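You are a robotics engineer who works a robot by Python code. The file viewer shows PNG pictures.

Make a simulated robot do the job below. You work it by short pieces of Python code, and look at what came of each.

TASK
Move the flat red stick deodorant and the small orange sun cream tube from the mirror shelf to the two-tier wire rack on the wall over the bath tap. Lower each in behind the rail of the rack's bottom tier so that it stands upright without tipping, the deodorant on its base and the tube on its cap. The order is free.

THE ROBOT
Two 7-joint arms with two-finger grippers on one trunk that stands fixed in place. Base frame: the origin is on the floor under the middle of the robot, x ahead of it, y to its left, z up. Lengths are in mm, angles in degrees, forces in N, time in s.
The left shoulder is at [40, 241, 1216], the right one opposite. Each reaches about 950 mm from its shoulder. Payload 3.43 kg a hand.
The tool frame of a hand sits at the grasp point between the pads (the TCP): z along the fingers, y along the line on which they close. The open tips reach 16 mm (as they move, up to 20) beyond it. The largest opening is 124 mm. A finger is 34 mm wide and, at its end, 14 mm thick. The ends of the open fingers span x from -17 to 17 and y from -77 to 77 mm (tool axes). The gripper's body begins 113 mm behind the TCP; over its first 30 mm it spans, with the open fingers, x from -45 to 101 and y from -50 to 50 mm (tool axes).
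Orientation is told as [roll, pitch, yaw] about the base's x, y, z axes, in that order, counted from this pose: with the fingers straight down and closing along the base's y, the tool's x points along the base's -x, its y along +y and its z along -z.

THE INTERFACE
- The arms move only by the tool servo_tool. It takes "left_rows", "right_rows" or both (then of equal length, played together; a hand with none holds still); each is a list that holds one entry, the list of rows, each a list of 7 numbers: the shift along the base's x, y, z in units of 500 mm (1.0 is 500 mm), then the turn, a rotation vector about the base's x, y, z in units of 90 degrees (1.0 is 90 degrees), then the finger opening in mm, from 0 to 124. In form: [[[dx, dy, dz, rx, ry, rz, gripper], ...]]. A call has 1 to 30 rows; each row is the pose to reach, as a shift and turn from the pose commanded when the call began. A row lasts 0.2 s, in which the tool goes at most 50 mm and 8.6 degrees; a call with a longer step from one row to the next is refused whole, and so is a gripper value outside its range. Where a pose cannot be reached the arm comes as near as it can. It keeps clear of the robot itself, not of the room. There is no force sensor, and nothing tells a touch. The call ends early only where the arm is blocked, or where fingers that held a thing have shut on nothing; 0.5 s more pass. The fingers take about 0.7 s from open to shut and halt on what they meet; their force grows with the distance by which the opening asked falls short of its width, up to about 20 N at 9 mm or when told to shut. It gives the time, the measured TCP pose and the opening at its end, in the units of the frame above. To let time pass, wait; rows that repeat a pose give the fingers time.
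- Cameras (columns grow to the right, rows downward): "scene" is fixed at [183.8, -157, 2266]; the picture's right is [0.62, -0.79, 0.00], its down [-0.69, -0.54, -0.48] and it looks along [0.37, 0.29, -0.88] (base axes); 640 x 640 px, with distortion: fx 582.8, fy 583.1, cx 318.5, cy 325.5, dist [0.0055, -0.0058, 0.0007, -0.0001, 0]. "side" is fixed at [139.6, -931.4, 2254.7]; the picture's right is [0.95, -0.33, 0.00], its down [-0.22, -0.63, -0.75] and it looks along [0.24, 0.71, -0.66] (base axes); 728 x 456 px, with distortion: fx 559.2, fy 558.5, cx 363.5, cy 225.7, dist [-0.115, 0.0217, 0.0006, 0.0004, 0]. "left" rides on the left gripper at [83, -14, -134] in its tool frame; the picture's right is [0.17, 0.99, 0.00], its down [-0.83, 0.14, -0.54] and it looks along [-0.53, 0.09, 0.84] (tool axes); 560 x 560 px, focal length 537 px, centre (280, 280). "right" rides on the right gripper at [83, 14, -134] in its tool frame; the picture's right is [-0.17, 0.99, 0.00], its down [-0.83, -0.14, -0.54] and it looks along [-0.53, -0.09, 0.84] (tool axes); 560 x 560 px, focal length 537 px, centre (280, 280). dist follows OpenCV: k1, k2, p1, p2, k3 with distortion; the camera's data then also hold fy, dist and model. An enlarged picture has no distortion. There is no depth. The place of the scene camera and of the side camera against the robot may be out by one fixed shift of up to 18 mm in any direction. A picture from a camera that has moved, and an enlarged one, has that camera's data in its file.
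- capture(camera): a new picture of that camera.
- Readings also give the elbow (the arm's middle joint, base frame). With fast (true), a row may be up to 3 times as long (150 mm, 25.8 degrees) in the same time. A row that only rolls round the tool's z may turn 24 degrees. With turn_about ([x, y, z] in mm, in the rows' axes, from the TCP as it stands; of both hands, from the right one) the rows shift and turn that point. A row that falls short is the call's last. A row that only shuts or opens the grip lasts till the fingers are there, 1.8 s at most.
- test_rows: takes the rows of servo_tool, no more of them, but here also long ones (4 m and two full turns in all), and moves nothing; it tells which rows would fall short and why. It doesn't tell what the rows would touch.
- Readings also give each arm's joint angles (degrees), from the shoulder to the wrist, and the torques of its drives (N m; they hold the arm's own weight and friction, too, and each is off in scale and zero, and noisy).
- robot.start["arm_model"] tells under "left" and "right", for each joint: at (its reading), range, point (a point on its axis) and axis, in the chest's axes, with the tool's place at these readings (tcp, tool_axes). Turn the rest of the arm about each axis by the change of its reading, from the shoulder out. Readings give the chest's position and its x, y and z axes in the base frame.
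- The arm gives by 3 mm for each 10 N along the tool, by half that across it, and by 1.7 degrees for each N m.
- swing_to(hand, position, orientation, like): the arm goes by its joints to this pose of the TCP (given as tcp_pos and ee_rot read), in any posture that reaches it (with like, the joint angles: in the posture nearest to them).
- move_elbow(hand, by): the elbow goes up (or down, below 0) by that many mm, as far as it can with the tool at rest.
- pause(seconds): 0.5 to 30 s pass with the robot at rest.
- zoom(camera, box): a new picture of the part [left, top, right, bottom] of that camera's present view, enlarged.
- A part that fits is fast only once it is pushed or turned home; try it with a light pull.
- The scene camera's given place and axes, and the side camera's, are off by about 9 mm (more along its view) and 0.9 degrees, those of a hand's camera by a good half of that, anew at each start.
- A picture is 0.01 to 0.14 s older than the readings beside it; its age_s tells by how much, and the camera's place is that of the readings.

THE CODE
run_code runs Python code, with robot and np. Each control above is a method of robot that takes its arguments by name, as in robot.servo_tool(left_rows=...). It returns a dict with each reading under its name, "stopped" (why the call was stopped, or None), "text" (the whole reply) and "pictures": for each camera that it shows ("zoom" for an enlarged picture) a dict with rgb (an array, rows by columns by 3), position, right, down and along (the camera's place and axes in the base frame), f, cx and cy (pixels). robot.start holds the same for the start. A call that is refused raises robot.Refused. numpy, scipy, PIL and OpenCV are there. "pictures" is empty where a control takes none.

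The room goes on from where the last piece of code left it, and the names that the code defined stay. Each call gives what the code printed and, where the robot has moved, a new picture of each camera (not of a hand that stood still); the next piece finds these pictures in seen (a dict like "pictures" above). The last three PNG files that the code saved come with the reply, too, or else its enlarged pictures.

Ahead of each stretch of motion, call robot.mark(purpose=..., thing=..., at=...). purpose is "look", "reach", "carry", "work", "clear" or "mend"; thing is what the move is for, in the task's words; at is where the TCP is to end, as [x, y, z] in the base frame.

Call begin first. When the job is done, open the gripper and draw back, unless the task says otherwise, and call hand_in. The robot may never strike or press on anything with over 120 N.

Request:
begin()

```text
The code runs in /workdir/runs/start0.
clock: 0.0
left_tcp_pos: [331.9, 251.9, 1434.9]
left_ee_rot: [-0.2, 0.0, 9.9]
left_opening: 123.9
left_joint angles: [-4.3, 146.7, 45.2, 87.8, -86.2, 145.3, 169.8]
left_joint torques: [9.78, 6.33, 6.05, -6.2, 0.01, 0.07, 0.03]
left_elbow: [84.8, 424.1, 1528.2]
right_tcp_pos: [326.5, -94.1, 1489.7]
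right_ee_rot: [-0.1, -0.1, 9.8]
right_opening: 123.8
right_joint angles: [161.9, 17.1, -109.7, 69.3, -100.2, 163.9, 152.7]
right_joint torques: [11.17, 0.61, 3.02, -5.27, -0.18, -0.09, -0.18]
right_elbow: [162.5, -320.2, 1553.7]
chest position: [0.1, 0.5, 1215.5]
chest axes: [[1.0, 0.0, 0.0], [0.0, 1.0, 0.0], [0.0, 0.0, 1.0]]
at 0 s; pictures: scene, right, left, side
```

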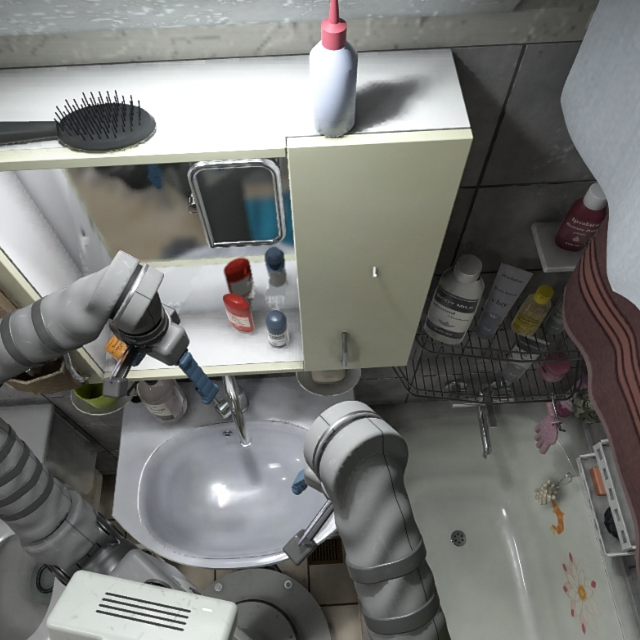

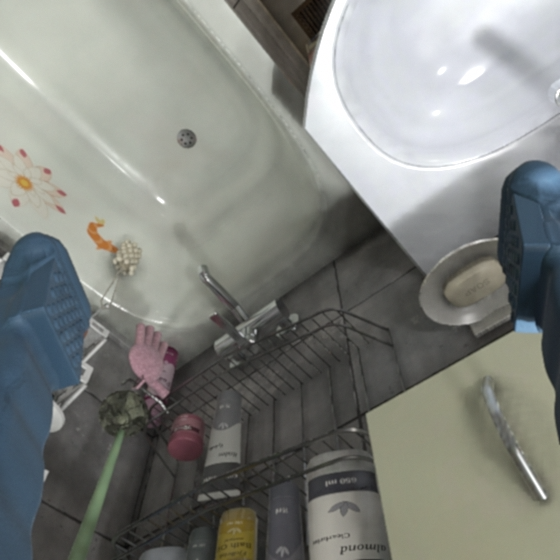

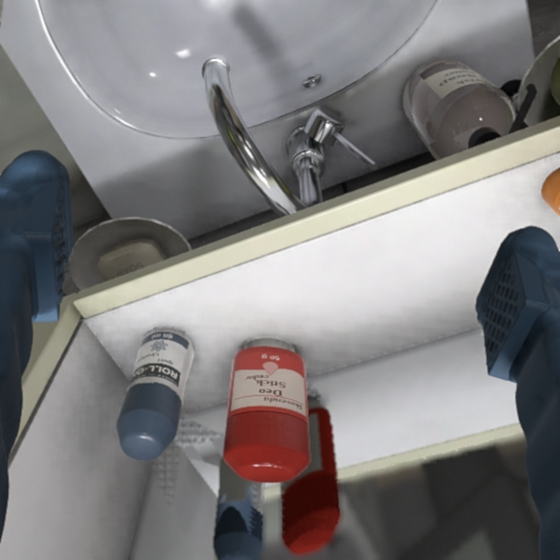

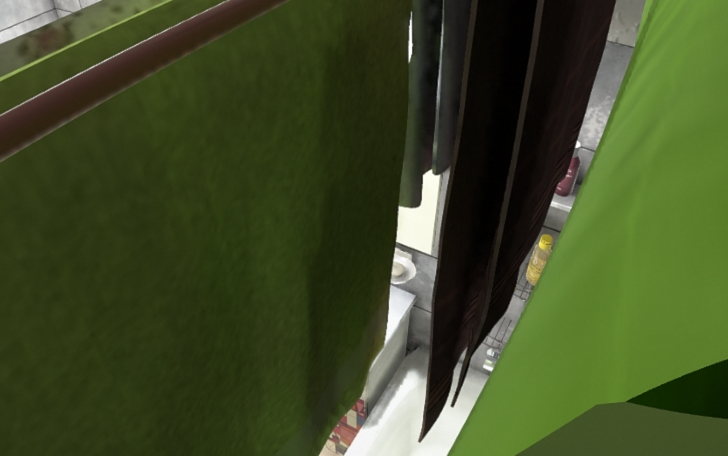

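```python
import cv2, json
from PIL import Image
S=robot.start
print(S.keys())
for k,p in S['pictures'].items():
    print(k,{a:(np.round(b,3).tolist() if a!='rgb' and not isinstance(b,str) else None) for a,b in p.items()})
print(S['arm_model'])
z1=robot.zoom(camera='scene',box=[80,230,320,400])
z2=robot.zoom(camera='scene',box=[390,240,610,460])
for n,z in (('z1',z1),('z2',z2)):
    p=z['pictures']['zoom']; print(p['rgb'].shape,{a:b for a,b in p.items() if a!='rgb'})
```

```text
dict_keys(['stopped', 'text', 'clock', 'left_tcp_pos', 'left_ee_rot', 'left_opening', 'left_joint angles', 'left_joint torques', 'left_elbow', 'right_tcp_pos', 'right_ee_rot', 'right_opening', 'right_joint angles', 'right_joint torques', 'right_elbow', 'chest position', 'chest axes', 'pictures', 'arm_model'])
scene {'position': [183.8, -157.0, 2266.0], 'right': [0.619, -0.785, 0.0], 'down': [-0.691, -0.544, -0.476], 'along': [0.374, 0.295, -0.879], 'f': 582.8, 'cx': 318.5, 'cy': 325.5, 'fy': 583.1, 'dist': [0.006, -0.006, 0.001, -0.0, 0.0], 'model': None, 'age_s': 0.03, 'rgb': None}
right {'position': [242.5, -93.5, 1624.1], 'right': [-0.005, 1.0, 0.0], 'down': [0.842, 0.004, 0.54], 'along': [0.54, 0.003, -0.842], 'f': 536.8, 'cx': 280.0, 'cy': 280.0, 'age_s': 0.03, 'rgb': None}
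left {'position': [250.9, 224.8, 1567.5], 'right': [-0.332, 0.943, -0.002], 'down': [0.794, 0.281, 0.54], 'along': [0.51, 0.178, -0.842], 'f': 536.8, 'cx': 280.0, 'cy': 280.0, 'age_s': 0.051, 'rgb': None}
side {'position': [139.6, -931.4, 2254.7], 'right': [0.946, -0.325, 0.0], 'down': [-0.215, -0.626, -0.75], 'along': [0.244, 0.709, -0.662], 'f': 559.2, 'cx': 363.5, 'cy': 225.7, 'fy': 558.5, 'dist': [-0.115, 0.022, 0.001, 0.0, 0.0], 'model': None, 'age_s': 0.026, 'rgb': None}
{'left': {'at': [-4.29, 146.67, 45.21, 87.79, -86.17, 145.32, 169.77], 'range': [[-66.0, 170.0], [-23.0, 147.0], [-147.0, 147.0], [2.0, 144.0], [-164.0, 164.0], [-164.0, 164.0], [-172.0, 172.0]], 'point': [[40.0, 168.3, 0.0], [40.0, 241.2, 0.0], [46.9, 301.6, 91.6], [85.8, 424.0, 315.7], [164.9, 381.0, 380.5], [330.9, 251.7, 463.7], [331.0, 251.6, 408.7]], 'axis': [[0.0, -1.0, 0.0], [0.9972, 0.0, -0.0749], [-0.0626, -0.5494, -0.8332], [0.6788, 0.5886, -0.4391], [-0.7335, 0.5714, -0.368], [-0.298, 0.8139, 0.4987], [-0.001, 0.0014, 1.0]], 'slides': [False, False, False, False, False, False, False], 'tcp': [331.1, 251.4, 218.7], 'tool_axes': [[-0.9852, -0.1713, -0.0007], [-0.1713, 0.9852, -0.0016], [0.001, -0.0014, -1.0]]}, 'right': {'at': [161.92, 17.11, -109.69, 69.26, -100.15, 163.86, 152.66], 'range': [[-66.0, 170.0], [-23.0, 147.0], [-147.0, 147.0], [2.0, 144.0], [-164.0, 164.0], [-164.0, 164.0], [-172.0, 172.0]], 'point': [[40.0, -168.4, 0.0], [40.0, -241.3, 0.0], [72.6, -273.6, 99.8], [161.3, -320.9, 337.7], [217.2, -260.9, 412.6], [326.9, -94.1, 519.0], [326.9, -94.1, 464.0]], 'axis': [[0.0, -1.0, 0.0], [0.9506, 0.0, -0.3104], [0.2966, -0.2942, 0.9086], [-0.8642, 0.3221, 0.3864], [0.485, 0.7374, 0.4702], [0.2607, 0.8258, -0.5002], [0.0001, 0.0, -1.0]], 'slides': [False, False, False, False, False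, False, False], 'tcp': [326.9, -94.1, 274.0], 'tool_axes': [[-0.9853, -0.1707, -0.0001], [-0.1707, 0.9853, 0.0], [0.0001, 0.0, -1.0]]}}
(640, 640, 3) {'position': array([ 183.8, -157. , 2266. ]), 'right': array([ 0.619 , -0.7854,  0.    ]), 'down': array([-0.6907, -0.5443, -0.4761]), 'along': array([ 0.3739,  0.2947, -0.8794]), 'f': 1555.5, 'cx': 636.0, 'cy': 347.9, 'age_s': 0.03}
(640, 640, 3) {'position': array([ 183.8, -157. , 2266. ]), 'right': array([ 0.619 , -0.7854,  0.    ]), 'down': array([-0.6907, -0.5443, -0.4761]), 'along': array([ 0.3739,  0.2947, -0.8794]), 'f': 1696.6, 'cx': -208.0, 'cy': 248.9, 'age_s': 0.03}
at 0 s; pictures: 002_zoom.png, 003_zoom.png
```

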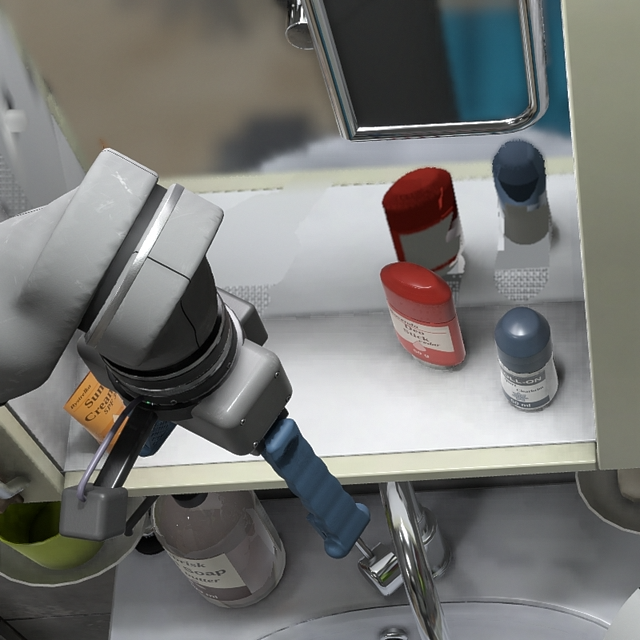

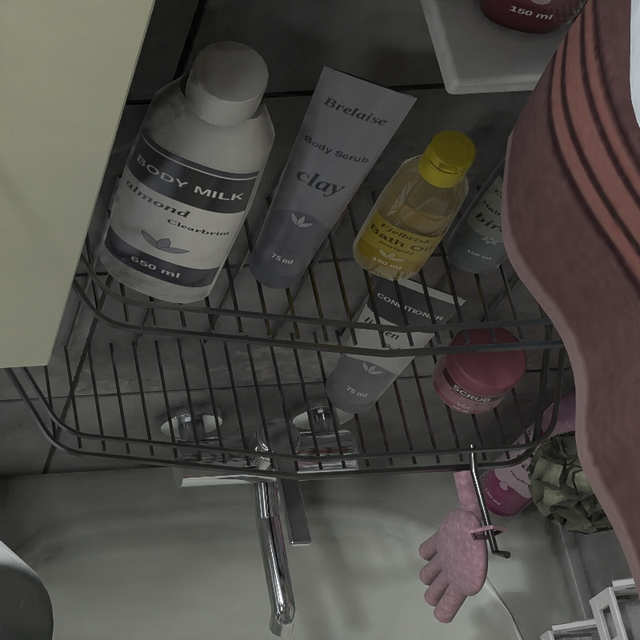

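```python
PICS={}
def keep(n,p,gain=1.0,save=True):
    PICS[n]=p
    if save:
        im=p['rgb'].astype(float)
        if gain!=1.0: im=255*(im/255)**(1/gain)
        Image.fromarray(np.clip(im,0,255).astype(np.uint8)).save(n+'.png')
def Z(n,cam,box,gain=1.0,save=True):
    p=robot.zoom(camera=cam,box=box)['pictures']['zoom']; keep(n,p,gain,save); return p
def ray(p,u,v):
    if isinstance(p,str): p=PICS[p]
    fx=p['f']; fy=p.get('fy',fx)
    if 'dist' in p and p['dist'] is not None:
        K=np.array([[fx,0,p['cx']],[0,fy,p['cy']],[0,0,1.]])
        x,y=cv2.undistortPoints(np.array([[[u,v]]],float),K,np.array(p['dist'],float))[0,0]
    else: x,y=(u-p['cx'])/fx,(v-p['cy'])/fy
    d=np.array(p['along'])+x*np.array(p['right'])+y*np.array(p['down'])
    return np.array(p['position'],float),d/np.linalg.norm(d)
def proj(p,X):
    if isinstance(p,str): p=PICS[p]
    X=np.atleast_2d(X).astype(float)-np.array(p['position'])
    c=np.stack([X@np.array(p['right']),X@np.array(p['down']),X@np.array(p['along'])],1)
    fx=p['f']; fy=p.get('fy',fx)
    K=np.array([[fx,0,p['cx']],[0,fy,p['cy']],[0,0,1.]])
    d=np.array(p['dist'],float) if 'dist' in p and p['dist'] is not None else np.zeros(5)
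    return cv2.projectPoints(c,np.zeros(3),np.zeros(3),K,d)[0][:,0].squeeze()
def tri(*obs):
    A=np.zeros((3,3));b=np.zeros(3);rs=[]
    for o in obs:
        c,d=ray(*o); M=np.eye(3)-np.outer(d,d); A+=M;b+=M@c; rs.append((c,M))
    X=np.linalg.solve(A,b)
    return np.round(X,1),[round(float(np.linalg.norm(M@(X-c))),1) for c,M in rs]
def atz(p,u,v,z):
    c,d=ray(p,u,v); return np.round(c+d*(z-c[2])/d[2],1)
for k,p in S['pictures'].items(): keep('s_'+k,p,save=False)
keep('z1',z1['pictures']['zoom'],save=False);keep('z2',z2['pictures']['zoom'],1.6)
Z('r0a','right',[100,280,400,560],1.6)
Z('sd0','side',[440,200,620,380],1.2)
```

```text
at 0 s; pictures: z2.png, r0a.png, sd0.png
```

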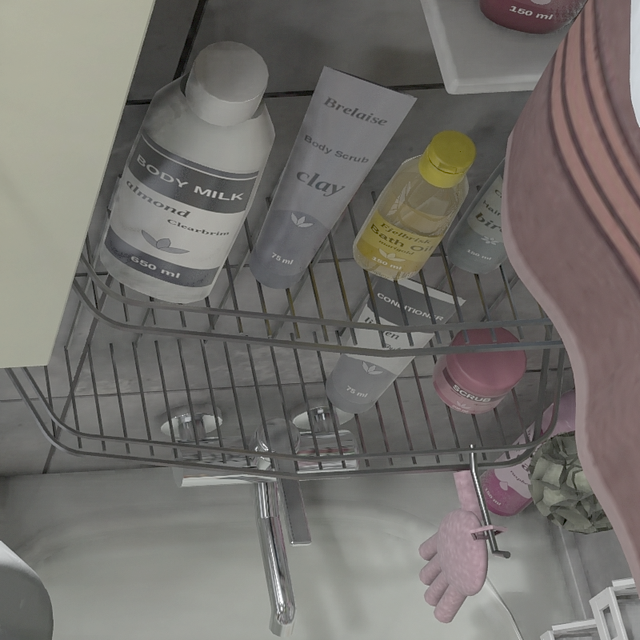

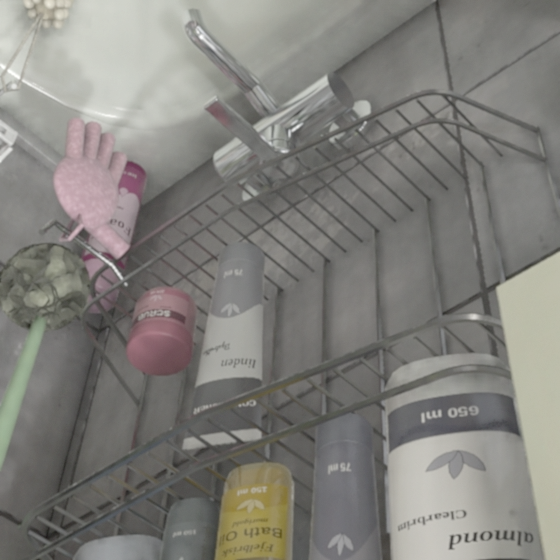

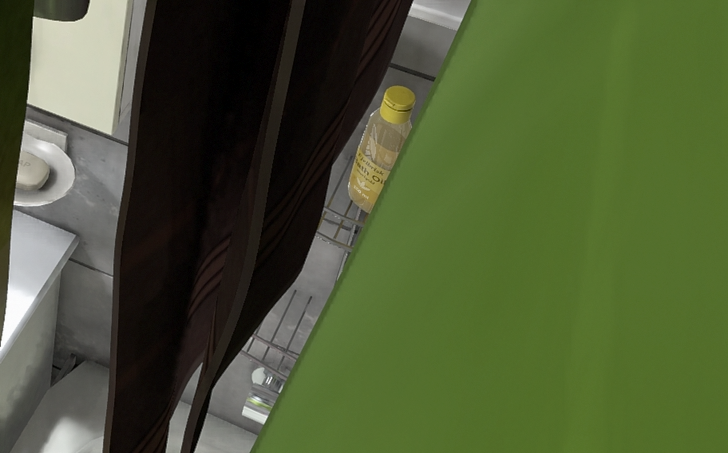

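```python
Z('r0b','right',[270,290,410,430],1.6)
Z('z3','scene',[385,320,495,430],1.8)
Z('r0c','right',[140,360,290,510],1.6)
```

```text
at 0 s; pictures: r0b.png, z3.png, r0c.png
```

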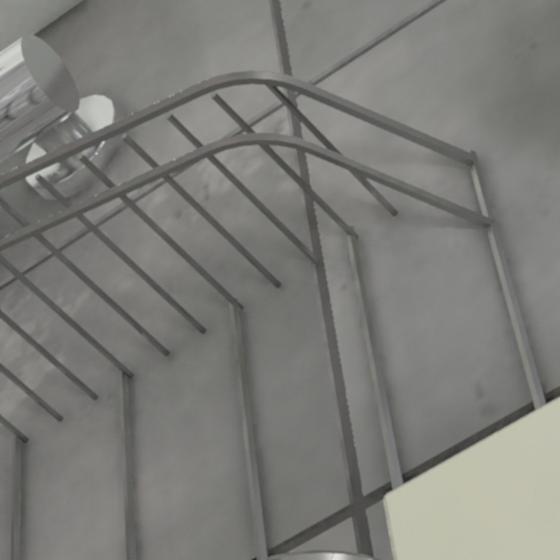

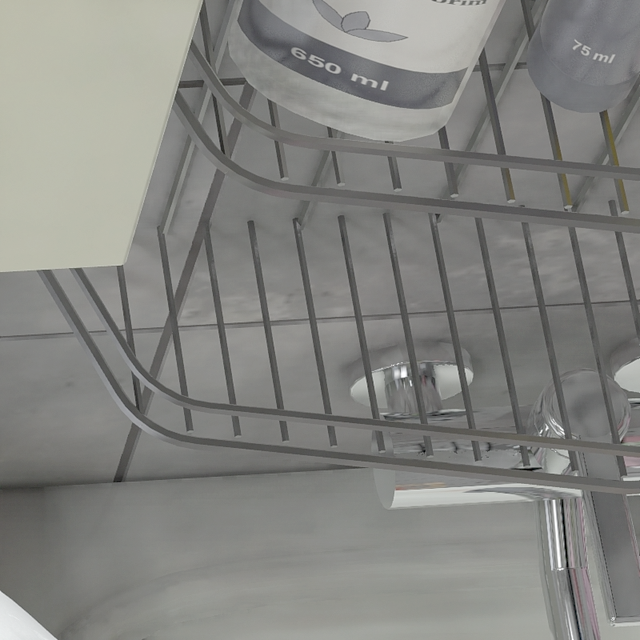

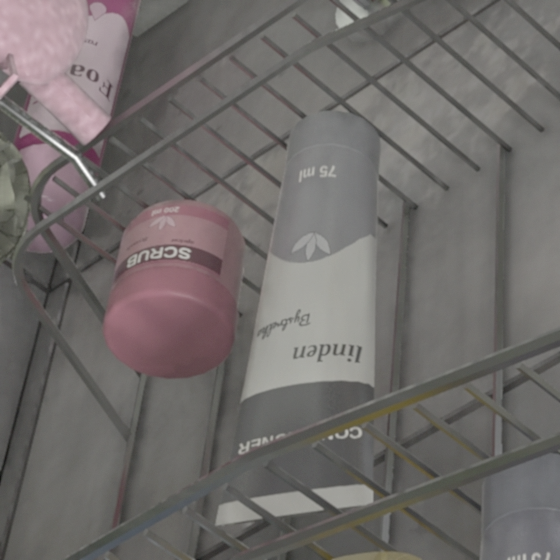

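```python
Z('z4','scene',[205,275,315,385],1.0)
Z('l0a','left',[60,250,340,530],1.2)
Z('z5','scene',[70,300,180,410],1.0)
```

```text
at 0 s; pictures: z4.png, l0a.png, z5.png
```

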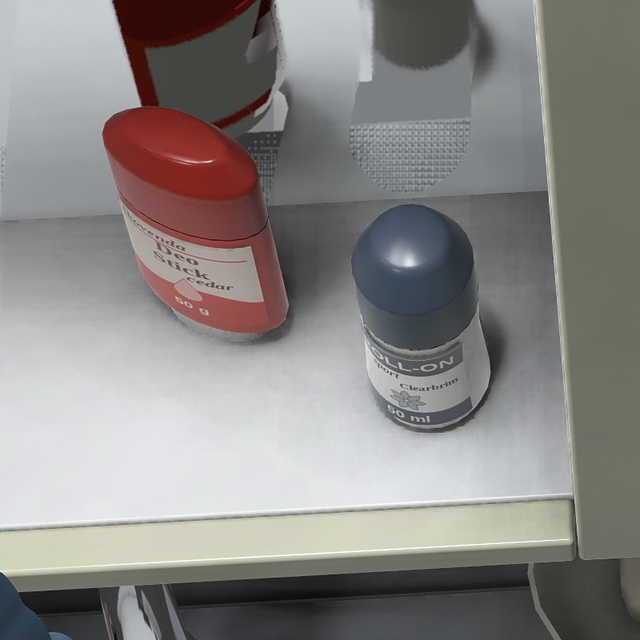

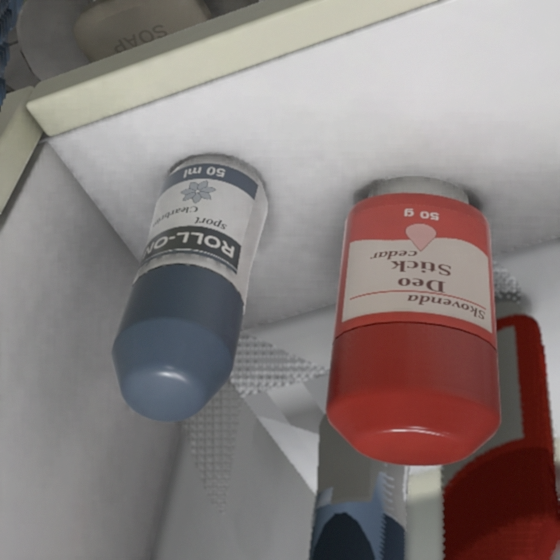

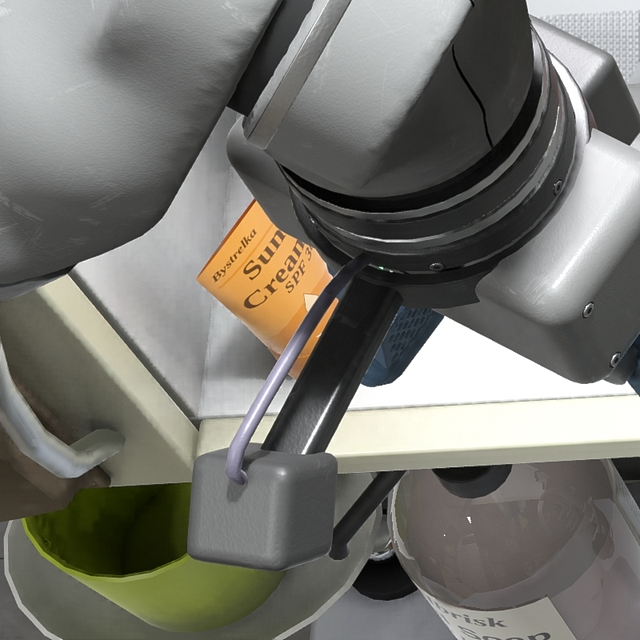

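```python
for n,a,b in [('shelf top corner',(572,497),(48,137)),('shelf bottom corner',(576,558),(28,103)),('drop tip',(183,280),(420,252)),('50g',(193,305),(422,214)),('flower',(407,400),(197,191)),('deo top',(180,140),(413,440)),('rollon top',(412,240),(168,390))]:
    print(n,tri(('z4',*a),('l0a',*b)))
for n,a,b in [('w2b',(353,235),(162,230)),('w2f',(215,96),(190,428)),('w3b',(316,262),(206,224)),('w3f',(171,118),(237,433)),('w4b',(279,286),(251,221)),('w4f',(126,138),(285,438)),('w5b',(240,307),(297,220)),('w5f',(82,158),(333,443)),('w6b',(204,331),(342,216)),('w6f',(40,179),(381,448)),('w7b',(168,353),(387,214)),('w8b',(131,375),(433,214)),('cab corner',(385,494),(124,265))]:
    print(n,tri(('r0b',*a),('z3',*b)))
for n,a,b in [('650',(455,412),(156,270)),('75 clay',(340,468),(283,259)),('75 cond',(233,273),(358,392)),('scrub top',(160,352),(487,355)),('milk leaf',(455,455),(163,246)),('cond top corner L',(262,441),(378,275)),('cond top corner R',(182,450),(467,302))]:
    print(n,tri(('r0a',*a),('z2',*b)))
print('oil cap',tri(('z2',452,150),('sd0',400,96)))
```

```text
shelf top corner (array([ 543.6,  164.2, 1228.6]), [2.2, 2.2])
shelf bottom corner (array([ 530.4,  152.2, 1224.7]), [0.4, 0.4])
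drop tip (array([ 513.6,  307.7, 1268.8]), [1.5, 1.5])
50g (array([ 516.4,  309.4, 1244. ]), [1.0, 1.0])
flower (array([ 531.2,  224.7, 1249.4]), [0.7, 0.7])
deo top (array([ 526.9,  310.2, 1341.2]), [2.6, 2.6])
rollon top (array([ 550.6,  233.2, 1325.3]), [0.8, 0.8])
w2b (array([822.1,  41.6, 931.6]), [1.3, 1.3])
w2f (array([755.4, -18.6, 925.3]), [1.6, 1.6])
w3b (array([835.4,  27.5, 933.3]), [1.8, 1.8])
w3f (array([764.4, -35.9, 928.1]), [1.8, 1.8])
w4b (array([848.4,  12.8, 933.8]), [1.9, 1.9])
w4f (array([775.1, -53.4, 927.7]), [2.2, 2.2])
w5b (array([862.1,  -2.6, 931.8]), [2.1, 2.1])
w5f (array([785.6, -70.8, 927.8]), [2.5, 2.5])
w6b (array([875.5, -17.2, 932.3]), [2.3, 2.3])
w6f (array([795.3, -88. , 929.6]), [2.5, 2.5])
w7b (array([888.3, -32.1, 932.4]), [2.4, 2.4])
w8b (array([899.6, -48. , 934.3]), [2.4, 2.4])
cab corner (array([6.6190e+02, 1.0000e-01, 1.2274e+03]), [1.3, 1.3])
650 (array([ 765.5,  -17.8, 1232.1]), [0.2, 0.2])
75 clay (array([ 829.5,  -84.7, 1227.5]), [3.2, 3.2])
75 cond (array([ 916.8, -179.6,  972.6]), [4.2, 4.2])
scrub top (array([ 997.5, -248. ,  995.9]), [6.2, 6.2])
milk leaf (array([ 768.5,  -17.8, 1259.7]), [2.7, 2.7])
cond top corner L (array([ 907.2, -142. , 1153. ]), [3.9, 3.9])
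cond top corner R (array([ 934.3, -205.1, 1142.4]), [4.6, 4.6])
oil cap (array([ 895.4, -134. , 1333.4]), [4.5, 4.5])
at 0 s; pictures: none, as the robot has not moved
```

```python
Z('l0b','left',[400,60,560,260],1.2)
Z('z6','scene',[0,140,320,460],1.0)
Z('z7','scene',[0,340,330,640],1.2)
for z in (1300,1320,1340): print(z,atz('z5',197,278,z),atz('z5',257,200,z))
print(atz('z5',295,378,1227),atz('s_left',543,190,1230))
print('deo ends',atz('z4',104,128,1332),atz('z4',260,185,1332),atz('l0a',328,412,1332),atz('l0a',500,425,1332))
```

```text
1300 [ 312.8  449.  1300. ] [ 343.6  455.  1300. ]
1320 [ 310.1  436.4 1320. ] [ 340.3  442.3 1320. ]
1340 [ 307.4  423.9 1340. ] [ 337.   429.6 1340. ]
[ 317.6  440.6 1227. ] [ 328.3  439.2 1230. ]
deo ends [ 517.8  334.2 1332. ] [ 532.9  280.7 1332. ] [ 536.   285.5 1332. ] [ 523.1  341.4 1332. ]
at 0 s; pictures: l0b.png, z6.png, z7.png
```

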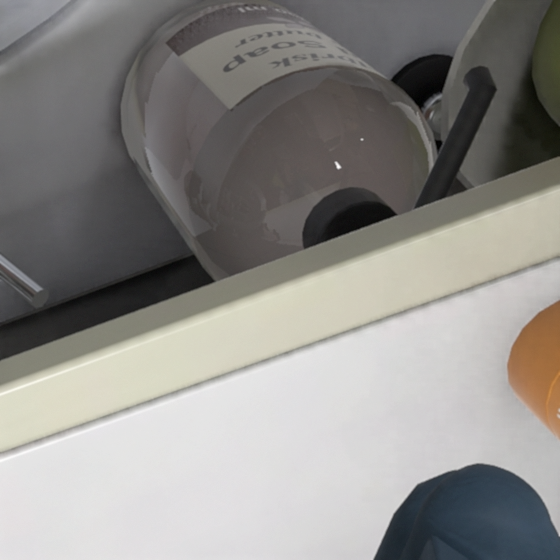

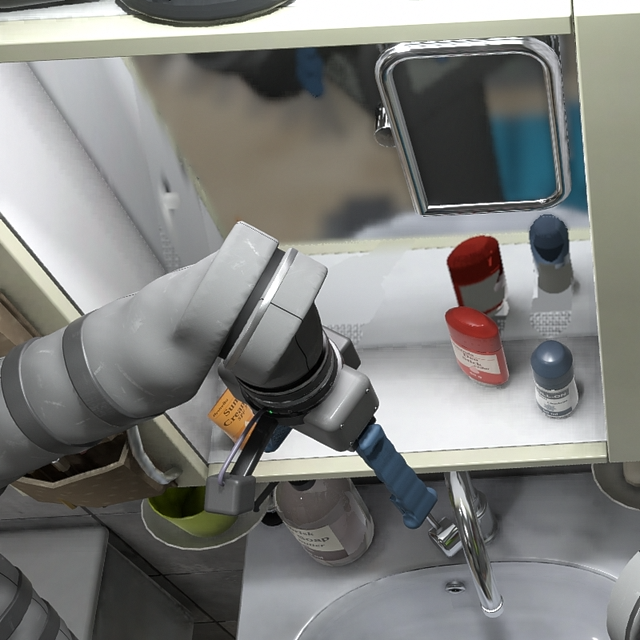

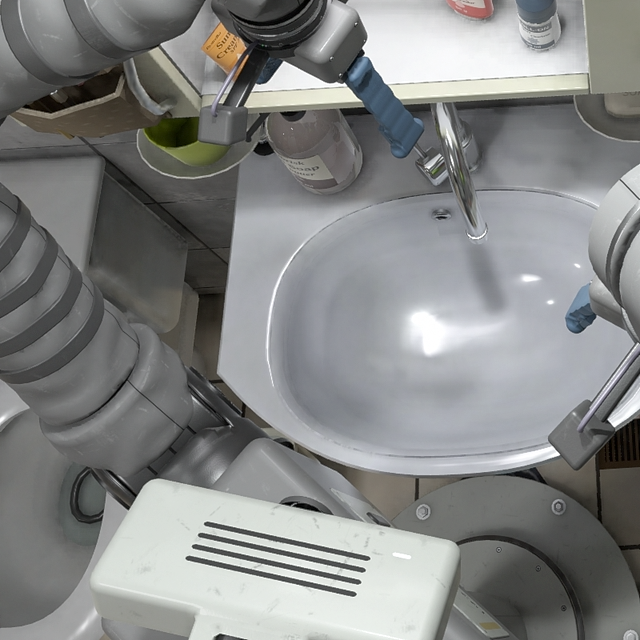

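```python
from scipy.spatial.transform import Rotation as Rot, Slerp
WY=np.radians(41.0)
U=np.array([np.cos(WY),np.sin(WY),0]);W=np.array([-np.sin(WY),np.cos(WY),0]);ZZ=np.array([0,0,1.])
def room(X): X=np.array(X,float); return np.round([X@U,X@W,X[2]],1)
def base(u,w,z): return u*U+w*W+z*ZZ
R0=np.diag([-1.,1,-1])
def R_of(rpy): return Rot.from_euler('xyz',rpy,degrees=True).as_matrix()@R0
def rpy_of(R): return Rot.from_matrix(R@R0.T).as_euler('xyz',degrees=True)
def Rapp(yaw,tilt): return R_of([0,-(90-tilt),yaw])
print(np.round(Rapp(0,30),2))
print('shelf left corner',room(atz('z5',198,420,1227)),'right',room(atz('z4',572,497,1227)),'back',room(atz('z4',548,192,1227)),room(atz('z4',0,221,1227)))
print('tube',room([328,455,1227]),'deo',room([527,310,1227]),'rollon',room([550,233,1227]))
print('tap tip',[room(tri(('s_scene',246,441),('s_left',215,66))[0])])
print('soap dish',tri(('s_right',475,282),('s_left',132,262)),room(tri(('s_right',475,282),('s_left',132,262))[0]))
print('handle',room(tri(('s_right',487,380),('s_scene',344,366))[0]),room(tri(('s_right',543,498),('s_scene',344,334))[0]))
print('pump',room(tri(('l0b',480,78),('z5',338,552))[0]))
print('rail corner',tri(('r0b',258,139),('z3',150,428)),room(tri(('r0b',258,139),('z3',150,428))[0]),'rim corner',room(tri(('r0b',255,77),('z3',158,392))[0]))
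def fk(side,q,full=False):
    m=S['arm_model'][side]; R=np.eye(3); t=np.zeros(3); pts=[];axs=[]
    for i in range(7):
        a=np.array(m['axis'][i]);a=a/np.linalg.norm(a); p=np.array(m['point'][i])
        pts.append(R@p+t);axs.append(R@a)
        Ri=Rot.from_rotvec(a*np.radians(q[i]-m['at'][i])).as_matrix()
        t=R@(p-Ri@p)+t; R=R@Ri
    c=np.array(S['chest position'])
    P=R@np.array(m['tcp'])+t+c; Rt=R@np.array(m['tool_axes']).T
    if full: return P,Rt,np.array(pts)+c,np.array(axs)
    return P,Rt
CMD={s:(np.array(S[s+'_tcp_pos'],float),R_of(S[s+'_ee_rot']),124.) for s in ('left','right')}
def rows_of(side,path):
    P0,Rc,_=CMD[side]
    return [[*((P-P0)/500).tolist(),*(Rot.from_matrix(R@Rc.T).as_rotvec(degrees=True)/90).tolist(),float(g)] for P,R,g in path]
Rd=Rapp(15,30)
path=[(np.array([527,310,1310.])-Rd[:,2]*100,Rd,85),(np.array([527,310,1310.]),Rd,85)]
lp=[(np.array([180,310,1560.]),CMD['left'][1],124)]*2
r=robot.test_rows(right_rows=[rows_of('right',path)],left_rows=[rows_of('left',lp)])
print(r)
```

```text
[[-0.5   0.    0.87]
 [ 0.    1.    0.  ]
 [-0.87  0.   -0.5 ]]
shelf left corner [ 514.8  154.8 1227. ] right [ 521.2 -232.6 1227. ] back [ 640.5 -228.3 1227. ] [ 638.   -34.9 1227. ]
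tube [ 546.1  128.2 1227. ] deo [ 601.1 -111.8 1227. ] rollon [ 568. -185. 1227.]
tap tip [array([ 417.7,  -95.8, 1032.3])]
soap dish (array([ 622. ,  166.7, 1023.7]), [6.2, 6.2]) [ 578.8 -282.3 1023.7]
handle [ 480.9 -306.  1282.2] [ 489.6 -304.7 1392.4]
pump [ 430.9   81.8 1314.9]
rail corner (array([ 706.3,  -14. , 1017.5]), [0.3, 0.3]) [ 523.9 -473.9 1017.5] rim corner [ 594.  -509.4  874.5]
{'stopped': None, 'text': 'left hand would fall short: row 1, 2 (row 1: joint 2, 6 at its end (1 is at the shoulder); short by 142.0 mm and 0.0 degrees; no clear posture reaches the last pose from here; it does with the tool turned by [5.0, -30.0, 0.0] degrees about the base axes)\nright hand would fall short: row 1, 2 (row 1: joint 6, 7 at its end (1 is at the shoulder); short by 339.0 mm and 49.0 degrees; no clear posture reaches the last pose from here; it does with the tool turned by [4.0, -14.0, 0.0] degrees about the base axes)', 'left hand would fall short': 'row 1, 2 (row 1: joint 2, 6 at its end (1 is at the shoulder); short by 142.0 mm and 0.0 degrees; no clear posture reaches the last pose from here; it does with the tool turned by [5.0, -30.0, 0.0] degrees about the base axes)', 'right hand would fall short': 'row 1, 2 (row 1: joint 6, 7 at its end (1 is at the shoulder); short by 339.0 mm and 49.0 degrees; no clear posture reaches the last pose from here; it does with the tool turned by [4.0, -14.0, 0.0] degrees about the base axes)', 'pictures': {}}
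at 0 s; pictures: scene, side
```

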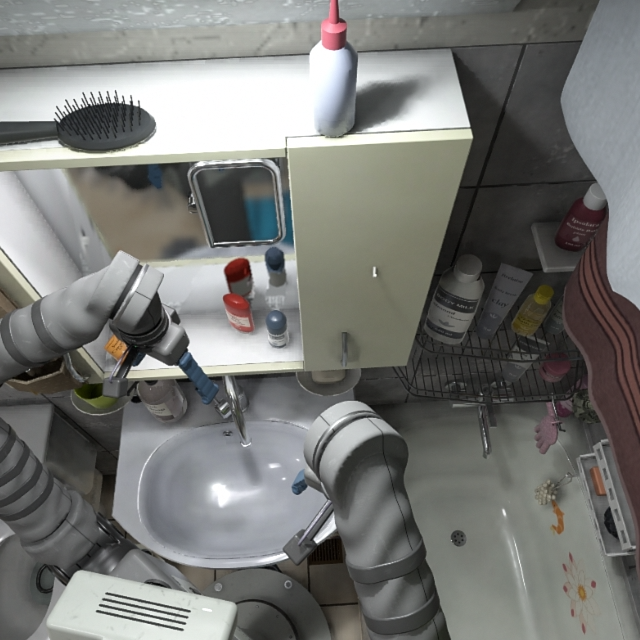

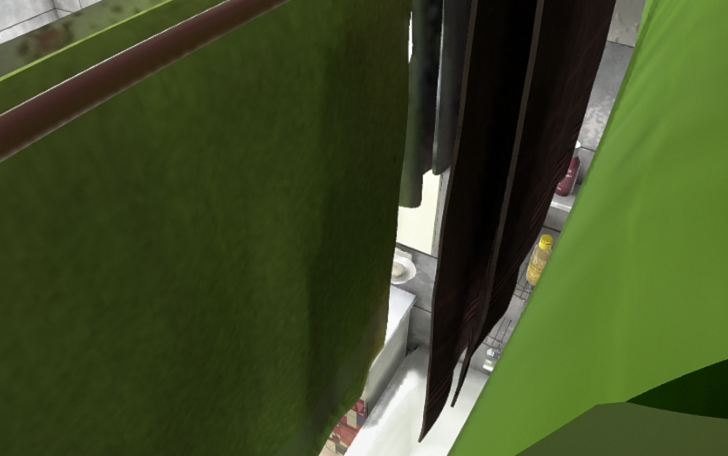

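```python
print('rail corner',room(tri(('r0b',258,139),('z3',165,397))[0]),'rim corner',room(tri(('r0b',255,77),('z3',150,428))[0]))
from scipy.optimize import least_squares
import time
LIM=np.array(S['arm_model']['right']['range'])
def rodr(a,th):
    K=np.array([[0,-a[2],a[1]],[a[2],0,-a[0]],[-a[1],a[0],0]]); return np.eye(3)+np.sin(th)*K+(1-np.cos(th))*K@K
MOD={s:dict(a=[np.array(x)/np.linalg.norm(x) for x in S['arm_model'][s]['axis']],p=np.array(S['arm_model'][s]['point']),at=np.array(S['arm_model'][s]['at']),tcp=np.array(S['arm_model'][s]['tcp']),T=Rot.from_matrix(np.array(S['arm_model'][s]['tool_axes']).T).as_matrix()) for s in ('left','right')}
CH=np.array(S['chest position'])
def fk(side,q):
    m=MOD[side]; R=np.eye(3); t=np.zeros(3); pts=[];axs=[]
    for i in range(7):
        a=m['a'][i];p=m['p'][i]; pts.append(R@p+t);axs.append(R@a)
        Ri=rodr(a,np.radians(q[i]-m['at'][i])); t=R@(p-Ri@p)+t; R=R@Ri
    return R@m['tcp']+t+CH,R@m['T'],np.array(pts)+CH,np.array(axs)
def ik(side,P,R,q0,it=60,lim=True):
    q=np.array(q0,float)
    for k in range(it):
        p,r,pts,axs=fk(side,q)
        e=np.r_[(P-p)/300,Rot.from_matrix(R@r.T).as_rotvec()]
        if np.linalg.norm(e)<3e-4: break
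        J=np.r_[np.cross(axs,p-pts).T/300,axs.T]
        for _ in range(3):
            dq=J.T@np.linalg.solve(J@J.T+1e-4*np.eye(6),e)
            bad=((q<=LIM[:,0]+1e-6)&(dq<0))|((q>=LIM[:,1]-1e-6)&(dq>0))
            if not lim or not bad.any(): break
            J[:,bad]=0
        dq=dq*min(1,0.4/(np.abs(dq).max()+1e-9)); q=q+np.degrees(dq)
        q=np.clip(q,LIM[:,0],LIM[:,1]) if lim else (q+180)%360-180
    return q,np.linalg.norm(e)
rng=np.random.default_rng(0)
def sols(side,P,R,n=150,show=True):
    out=[]
    for i in range(n):
        q,e=ik(side,P,R,rng.uniform(LIM[:,0],LIM[:,1]),lim=False)
        if e<1e-3 and (q>=LIM[:,0]).all() and (q<=LIM[:,1]).all() and all(np.abs(q-o).max()>20 for o in out): out.append(q)
    out.sort(key=lambda q:(q[5]>0,fk(side,q)[2][3][2]))
    if show:
        for q in out: print('  ',np.round(q).astype(int),'elbow',np.round(fk(side,q)[2][3]))
    return out
np.set_printoptions(suppress=True,linewidth=160)
for side in ('right','left'):
  for n,P,R in [('deo',np.array([527,310,1310.]),Rapp(15,25)),('tube101',np.array([328,455,1275.]),Rapp(101,30)),('tube60',np.array([328,455,1275.]),Rapp(60,30)),('rackD',base(605,-535,1016),Rapp(35 if side=='right' else 20,25)),('rackT',base(600,-600,976),Rapp(35 if side=='right' else 0,30))]:
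    print(side,n); sols(side,P,R)
```

```text
rail corner [ 553.5 -490.7  974. ] rim corner [ 558.5 -491.4  927.9]
right deo
   [ 118  -21  -82   74   84 -103  115] elbow [ 329.  -79. 1374.]
   [ 136  -22 -100   74   96  -82  115] elbow [ 273.  -78. 1448.]
   [ 125  -21  -89   74 -149   95 -122] elbow [ 312.  -82. 1405.]
   [ 139  -22 -102   74 -127   79 -110] elbow [ 262.  -75. 1457.]
right tube101
   [111 -21 -81  68 133 -46  -3] elbow [ 348.  -82. 1339.]
   [107 -22 -76  68 -80  50 155] elbow [ 353.  -78. 1320.]
   [ 132  -22 -105   68   -8   33  123] elbow [ 289.  -76. 1431.]
right tube60
right rackD
   [ 47  -5 -11  72  47 -67  -4] elbow [ 326. -204.  988.]
   [ 52   8 -31  72  54 -57   8] elbow [ 343. -274. 1009.]
   [ 65  20 -62  72  59 -41  25] elbow [ 367. -342. 1080.]
   [ 78  24 -84  72  58 -29  39] elbow [ 380. -360. 1143.]
   [  94   21 -113   72   41  -15   72] elbow [ 392. -348. 1225.]
   [  99   19 -123   72   22  -12   98] elbow [ 394. -334. 1254.]
   [ 105   14 -136   72  -14  -12  145] elbow [ 394. -309. 1286.]
   [  50    6  -27   72 -159   59  154] elbow [ 339. -262. 1003.]
   [  71   22  -72   72 -139   35 -167] elbow [ 373. -353. 1109.]
   [  91   22 -108   72 -142   17 -125] elbow [ 390. -353. 1212.]
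   [  98   19 -122   72 -162   12  -91] elbow [ 393. -335. 1251.]
   [ 104   14 -135   72  162   11  -44] elbow [ 394. -311. 1284.]
right rackT
   [ 54   3 -18  56  57 -61 -10] elbow [ 354. -250. 1025.]
   [ 53 -12  13  56  40 -71 -23] elbow [ 347. -170. 1025.]
   [ 59  12 -39  56  67 -51  -2] elbow [ 363. -298. 1050.]
   [ 58 -22  34  56  27 -74 -35] elbow [ 347. -122. 1052.]
   [ 83  21 -99  56  95 -20   7] elbow [ 390. -344. 1170.]
   [  95   17 -125   56  137   -7  -20] elbow [ 398. -323. 1226.]
   [  96   16 -130   56  163   -5  -43] elbow [ 399. -316. 1235.]
   [  98   14 -136   56 -154   -5  -81] elbow [ 400. -307. 1246.]
   [101 -22 145  56 -40 -51 -93] elbow [ 385. -121. 1258.]
   [  53    0  -12   56 -161   63  134] elbow [ 352. -235. 1021.]
   [ 58 -22  37  56 164  74 102] elbow [ 347. -118. 1055.]
   [  64   16  -53   56 -130   44  159] elbow [ 370. -320. 1074.]
   [  75   21  -79   56 -111   30  171] elbow [ 382. -343. 1128.]
   [  94   17 -124   56  -50    7  159] elbow [ 398. -324. 1224.]
   [  96   16 -129   56  -27    5  140] elbow [ 399. -318. 1233.]
   [  97   15 -132   56   -3    5  119] elbow [ 400. -313. 1239.]
   [  99   14 -136   56   26    5   93] elbow [ 400. -306. 1247.]
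   [ 102   10 -146   56   65   10   62] elbow [ 402. -287. 1263.]
left deo
   [  93   57  -51  133  105 -141  122] elbow [ 259.  536. 1245.]
   [ 113   62  -75  133   99 -123  118] elbow [ 219.  552. 1299.]
   [ -43  117   77  133   95 -108  116] elbow [ 178.  553. 1355.]
   [ 139   62 -105  133   95 -107  116] elbow [ 176.  552. 1358.]
   [-12 128  41 133  90 -83 115] elbow [ 114.  520. 1445.]
   [ 80  49 -35 133 149 164 165] elbow [ 295.  506. 1196.]
   [ 132   63  -97  133 -156  111 -136] elbow [ 187.  554. 1343.]
   [ -44  117   78  133 -154  108 -133] elbow [ 180.  553. 1352.]
   [ 153   60 -121  133 -146   97 -124] elbow [ 150.  544. 1393.]
   [ -21  123   52  133 -143   92 -120] elbow [ 136.  536. 1413.]
left tube101
   [  61   -1    1  126  -33 -160   64] elbow [ 375.  238. 1064.]
   [  61  -10    7  126  -55 -138   48] elbow [ 373.  184. 1069.]
   [ 61  -4   3 126  12 152 111] elbow [ 375.  221. 1064.]
   [ 64 -21  15 126  29 118 141] elbow [ 362.  116. 1090.]
   [ -11  144   26  126 -145  159 -106] elbow [ 125.  448. 1508.]
left tube60
left rackD
   [ 57 -17 -35  53  -9 -86  85] elbow [ 342.  118. 1046.]
   [ 64  -9 -56  53  13 -92  99] elbow [ 370.  157. 1077.]
   [ 74  -5 -77  53  32 -94 111] elbow [ 390.  178. 1122.]
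   [  86   -5 -101   53   52  -89  122] elbow [ 401.  179. 1182.]
   [  55  -20  -28   53  116   83 -147] elbow [ 333.  103. 1041.]
   [  65   -9  -57   53  139   92 -136] elbow [ 371.  158. 1079.]
   [  75   -5  -80   53  159   93 -124] elbow [ 392.  179. 1128.]
   [  98  -11 -129   53 -151   77  -94] elbow [ 394.  149. 1247.]
left rackT
   [ 60 -18 -28  41  -5 -60  59] elbow [ 350.  113. 1065.]
   [ 69  -9 -64  41  23 -63  78] elbow [ 380.  157. 1103.]
   [ 77  -7 -86  41  38 -60  88] elbow [ 392.  167. 1138.]
   [  87   -8 -113   41   55  -53   98] elbow [ 397.  159. 1186.]
   [  96  -15 -142   41   74  -42  106] elbow [ 390.  128. 1227.]
   [  59  -20  -23   41  140   59 -156] elbow [ 346.  106. 1063.]
   [  64  -13  -45   41  155   63 -146] elbow [ 365.  138. 1078.]
   [  86   -8 -109   41 -156   54 -112] elbow [ 397.  162. 1180.]
   [  93  -12 -131   41 -138   47 -101] elbow [ 394.  142. 1214.]
at 0 s; pictures: none, as the robot has not moved
```

```python
FL=np.diag([-1.,-1,1])
def Rtop(yaw,tilt): return Rapp(yaw,tilt)@FL
Z('r0d','right',[280,400,400,520],1.6)
Z('r0e','right',[100,440,260,560],1.6)
for n,P,R in [('deo 15/15',np.array([527,310,1312.]),Rtop(15,15)),('deo 20/15',np.array([527,310,1312.]),Rtop(20,15)),('deo pre',np.array([527,310,1312.])-Rtop(15,15)[:,2]*90,Rtop(15,15)),('tube101/15',np.array([328,455,1285.]),Rtop(101,15)),('tube80/15',np.array([328,455,1285.]),Rtop(80,15)),('tube70/15',np.array([328,455,1285.]),Rtop(70,15)),('rackD',base(600,-535,1016),Rtop(41,15)),('rackT',base(590,-600,990),Rtop(41,15))]:
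    print(n)
    for q in sols('right',P,R,250,False):
        if q[5]>0: print('  ',np.round(q).astype(int),'elbow',np.round(fk('right',q)[2][3]))
```

```text
deo 15/15
   [ 128  -21  -95   80 -156   93   70] elbow [ 304.  -83. 1416.]
deo 20/15
   [ 96 -22 -69  84 162 113  33] elbow [ 367.  -79. 1262.]
   [ 127  -17  -95   84 -156   88   71] elbow [ 314. -102. 1418.]
   [ 147  -22 -112   84 -131   66   91] elbow [ 231.  -78. 1484.]
deo pre
   [ 131  -18  -86   92 -162  110   65] elbow [ 295.  -96. 1437.]
   [ 147  -19  -97   92 -139   90   82] elbow [ 228.  -93. 1495.]
   [ 165  -23 -109   92 -116   67   96] elbow [ 134.  -72. 1528.]
tube101/15
   [ 92 -19 -69  77 -96  41 -19] elbow [ 376.  -92. 1236.]
   [102 -17 -80  77 -74  28 -20] elbow [ 374. -107. 1292.]
   [112 -16 -90  77 -43  19 -36] elbow [ 360. -111. 1342.]
   [117 -16 -95  77 -18  16 -54] elbow [ 348. -110. 1368.]
   [121 -16 -99  77   5  16 -73] elbow [ 336. -107. 1387.]
   [ 126  -18 -105   77   31   18  -94] elbow [ 319. -101. 1410.]
   [ 139  -22 -118   77   64   31 -119] elbow [ 268.  -77. 1453.]
tube80/15
   [  96  -20  -73   89 -144   49   34] elbow [ 372.  -89. 1262.]
   [ 111  -17  -85   89 -139   35   56] elbow [ 357. -105. 1343.]
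   [ 133  -18 -102   89 -159   17  109] elbow [ 291.  -98. 1444.]
   [ 146  -21 -111   89  160   16  165] elbow [ 234.  -80. 1483.]
tube70/15
   [ 103  -22  -77   91 -156   59   50] elbow [ 360.  -78. 1296.]
   [ 121  -19  -89   91 -150   44   76] elbow [ 326.  -90. 1391.]
   [ 136  -20  -99   91 -152   33  100] elbow [ 275.  -84. 1451.]
rackD
   [  43   -4   -7   71 -152   59  -55] elbow [ 313. -212.  971.]
   [  51   15  -40   71 -131   38  -27] elbow [ 336. -317. 1011.]
   [  66   25  -71   71 -122   18    0] elbow [ 360. -369. 1087.]
   [  74   26  -85   71 -129   11   22] elbow [ 370. -376. 1125.]
   [  81   26  -97   71 -161    6   64] elbow [ 377. -376. 1156.]
   [  85   26 -104   71  157    6  112] elbow [ 381. -372. 1176.]
   [  91   24 -116   71  123   11  153] elbow [ 387. -362. 1208.]
rackT
   [  49    6  -16   58 -129   49  -60] elbow [ 335. -273.  998.]
   [  50  -14   24   58 -163   70  -84] elbow [ 334. -165. 1008.]
   [  54   16  -37   58 -112   37  -50] elbow [ 343. -321. 1023.]
   [ 67  25 -72  58 -74  17 -48] elbow [ 362. -367. 1091.]
   [ 74  26 -86  58 -43  10 -64] elbow [ 370. -372. 1121.]
   [ 78  26 -96  58  -6   8 -94] elbow [ 375. -372. 1142.]
   [  81   25 -102   58   18    9 -114] elbow [ 379. -370. 1154.]
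   [  85   24 -112   58   50   12 -139] elbow [ 384. -364. 1176.]
   [  91   21 -126   58   72   19 -153] elbow [ 391. -349. 1205.]
   [  94  -23  133   58  130   74 -139] elbow [ 387. -120. 1218.]
at 0 s; pictures: r0d.png, r0e.png
```

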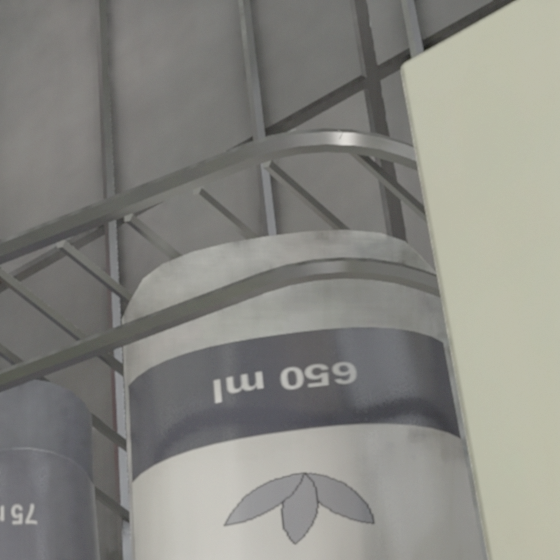

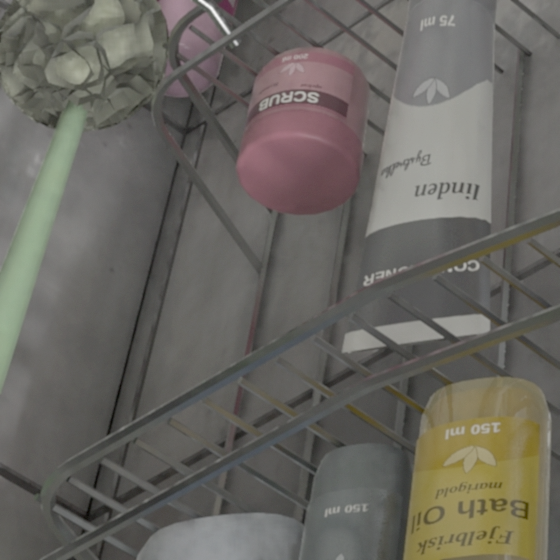

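```python
for n,a,b in [('t2f',(267,164),(285,179)),('t3f',(198,191),(341,184)),('t4f',(129,218),(397,189)),('t5f',(61,243),(454,194))]:
    X,e=tri(('r0d',*a),('z3',*b)); print(n,room(X),e)
print('cab top',room(tri(('s_scene',472,139),('s_scene',472,139.01),)[0]) if False else [room(atz('s_scene',472,135,z)) for z in (1800,1850,1900)])
def spheres(side,q):
    P,R,pts,axs=fk(side,q); sh,el,wr=pts[1],pts[3],pts[5]; L=[]
    for t in np.linspace(0.2,1,6): L.append((sh+(el-sh)*t,62))
    for t in np.linspace(0.2,0.8,4): L.append((el+(wr-el)*t,58))
    L.append((wr,78))
    for d in (200,165,135): L.append((P-R[:,2]*d,56))
    L.append((P+R@np.array([90,14 if side=='right' else -14,-140]),30))
    for s in (-1,1):
        for d in (0,35,70,100): L.append((P+R@np.array([0,s*(68-d*0.2),-d]),22))
    return np.array([a for a,b in L]),np.array([b for a,b in L])
def armgap(ql,qr):
    a,ra=spheres('left',ql);b,rb=spheres('right',qr)
    return (np.linalg.norm(a[:,None]-b[None],axis=2)-ra[:,None]-rb[None]).min()
def losgap(side,q,X):
    a,ra=spheres(side,q);c=np.array(S['pictures']['scene']['position']);d=(X-c)/np.linalg.norm(X-c)
    return (np.linalg.norm(np.cross(a-c,d),axis=1)-ra).min()
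def umax(side,q):
    a,ra=spheres(side,q);return (a@U+ra).max()
ql0=np.array(S['left_joint angles']);qr0=np.array(S['right_joint angles'])
QR=[np.array(x,float) for x in ([128,-21,-95,80,-156,93,70],[131,-18,-86,92,-162,110,65],[112,-16,-90,77,-43,19,-36],[111,-17,-85,89,-139,35,56])]
print('start umax',umax('left',ql0))
from scipy.optimize import minimize
cons=[{'type':'ineq','fun':lambda q:np.array([armgap(q,x)-70 for x in QR]+[losgap('left',q,np.array([328,455,1270.]))-15,losgap('left',q,np.array([527,310,1290.]))-15,480-umax('left',q)])/100}]
for k in range(6):
    r=minimize(lambda q:np.sum((q-ql0)**2)/900+np.sum((fk('left',q)[0]-fk('left',ql0)[0])**2)/200**2,np.clip(ql0+rng.normal(0,15,7),LIM[:,0]+4,LIM[:,1]-4),bounds=[(a+4,b-4) for a,b in LIM],constraints=cons,method='SLSQP')
    P,R,pts,_=fk('left',r.x); print(round(r.fun,2),r.success,np.round(r.x),np.round(P),np.round(rpy_of(R)),np.round(pts[3]),np.round(pts[5]))
```

```text
t2f [ 549.  -504.  1183.8] [2.2, 2.2]
t3f [ 545.9 -523.7 1183.6] [2.5, 2.5]
t4f [ 542.5 -543.4 1183.8] [2.9, 2.9]
t5f [ 539.6 -563.7 1182.8] [3.3, 3.3]
cab top [array([ 518.5, -432. , 1800. ]), array([ 466.7, -411.4, 1850. ]), array([ 414.9, -390.6, 1900. ])]
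start umax 493.1965840523248
1.06 True [  3. 143.  49.  69. -94. 151. 168.] [ 311.  300. 1563.] [-19. -15.  22.] [  43.  443. 1523.] [ 226.  352. 1787.]
0.72 True [  8. 143.  52.  80. -87. 145. 168.] [ 268.  256. 1545.] [-11. -20.   8.] [  14.  443. 1522.] [ 180.  292. 1771.]
0.72 True [  8. 143.  52.  80. -87. 145. 168.] [ 268.  256. 1545.] [-11. -20.   8.] [  14.  443. 1522.] [ 180.  293. 1771.]
0.72 True [  8. 143.  52.  80. -87. 145. 168.] [ 268.  256. 1545.] [-11. -20.   8.] [  14.  443. 1522.] [ 180.  293. 1771.]
0.72 True [  8. 143.  52.  80. -87. 145. 168.] [ 268.  256. 1545.] [-11. -20.   8.] [  14.  443. 1522.] [ 180.  293. 1771.]
0.72 True [  8. 143.  52.  80. -87. 145. 168.] [ 268.  255. 1545.] [-11. -20.   8.] [  14.  443. 1522.] [ 180.  293. 1771.]
at 0 s; pictures: none, as the robot has not moved
```

```python
CAMT={}
for s in ('left','right'):
    p=S['pictures'][s];P=np.array(S[s+'_tcp_pos']);R=R_of(S[s+'_ee_rot'])
    CAMT[s]=(R.T@(p['position']-P),R.T@np.array([p['right'],p['down'],p['along']]).T)
def vcam(side,P,R):
    t,C=CAMT[side];A=R@C
    return dict(position=P+R@t,right=A[:,0],down=A[:,1],along=A[:,2],f=536.8,cx=280.,cy=280.)
def inview(q):
    P,R,_,_=fk('left',q); uv=proj(vcam('left',P,R),np.array([[328,455,1230.],[328,455,1310.],[527,310,1230.],[527,310,1340.]]))
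    return (225-np.abs(uv-280)).ravel()/100
c2=cons+[{'type':'ineq','fun':inview}]
for k in range(3):
    r=minimize(lambda q:np.sum((q-ql0)**2)/900+np.sum((fk('left',q)[0]-fk('left',ql0)[0])**2)/200**2,np.clip(ql0+rng.normal(0,10,7),LIM[:,0]+4,LIM[:,1]-4),bounds=[(a+4,b-4) for a,b in LIM],constraints=c2,method='SLSQP')
    P,R,pts,_=fk('left',r.x); print(round(r.fun,2),r.success,np.round(r.x),np.round(P),np.round(rpy_of(R)),np.round(pts[3]),np.round(pts[5]))
PL,RL=P,R
print(proj(vcam('left',P,R),np.array([[328,455,1230.],[328,455,1310.],[527,310,1230.],[527,310,1340.]])))
def line(side,P1,R1,g1=None,n=None,ease=True,start=None,vmax=40,wmax=7):
    P0,Rc,g0=start or CMD[side]; g1=g0 if g1 is None else g1
    rv=Rot.from_matrix(R1@Rc.T).as_rotvec()
    if n is None: n=int(max(2,np.ceil((1.4 if ease else 1)*max(np.linalg.norm(P1-P0)/vmax,np.degrees(np.linalg.norm(rv))/wmax))))
    out=[]
    for i in range(1,n+1):
        t=i/n; s=(0.25*t+0.75*(3*t*t-2*t**3)) if ease else t
        out.append((P0+(P1-P0)*s,Rot.from_rotvec(rv*s).as_matrix()@Rc,g1))
    return out
LAST=S
def test(side,path):
    r=robot.test_rows(**{side+'_rows':[rows_of(side,path)]}); print('TEST:',r['text']); return r
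def report(side,r):
    print('t',r['clock'],'stopped',r['stopped'],'| tcp',r[side+'_tcp_pos'],'room',room(r[side+'_tcp_pos']),'rot',r[side+'_ee_rot'],'open',r[side+'_opening'],'\n q',r[side+'_joint angles'],'elbow',r[side+'_elbow'],'\n tq',r[side+'_joint torques'])
    P,R,_=CMD[side]; print(' err',np.round(np.array(r[side+'_tcp_pos'])-P,1),np.round(Rot.from_matrix(R_of(r[side+'_ee_rot'])@R.T).as_rotvec(degrees=True),2))
def go(side,path):
    global LAST
    r=robot.servo_tool(**{side+'_rows':[rows_of(side,path)]}); LAST=r
    CMD[side]=path[-1]; report(side,r)
    if r['stopped'] or 'short' in r['text']: print(r['text'])
    return r
lp=line('left',PL,RL); print(len(lp)); test('left',lp)
```

```text
1.37 True [ 10. 143.  39.  71. -96. 153. 168.] [ 292.  337. 1557.] [-18. -14.  30.] [  12.  446. 1520.] [ 206.  376. 1783.]
163.72 True [ 166.  104.  143.  140. -160. -156.  132.] [ -37.  310. 1027.] [-139.   75. -133.] [  39.  593. 1106.] [203. 331. 980.]
1.37 True [ 10. 143.  39.  71. -96. 153. 168.] [ 292.  337. 1557.] [-18. -14.  30.] [  12.  446. 1520.] [ 206.  376. 1783.]
[[505.00001601 125.54171493]
 [498.74509636 177.58055262]
 [240.33588283 157.81961033]
 [190.89638872 220.69448584]]
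6
TEST: every row is in reach
at 0 s; pictures: scene, side
```

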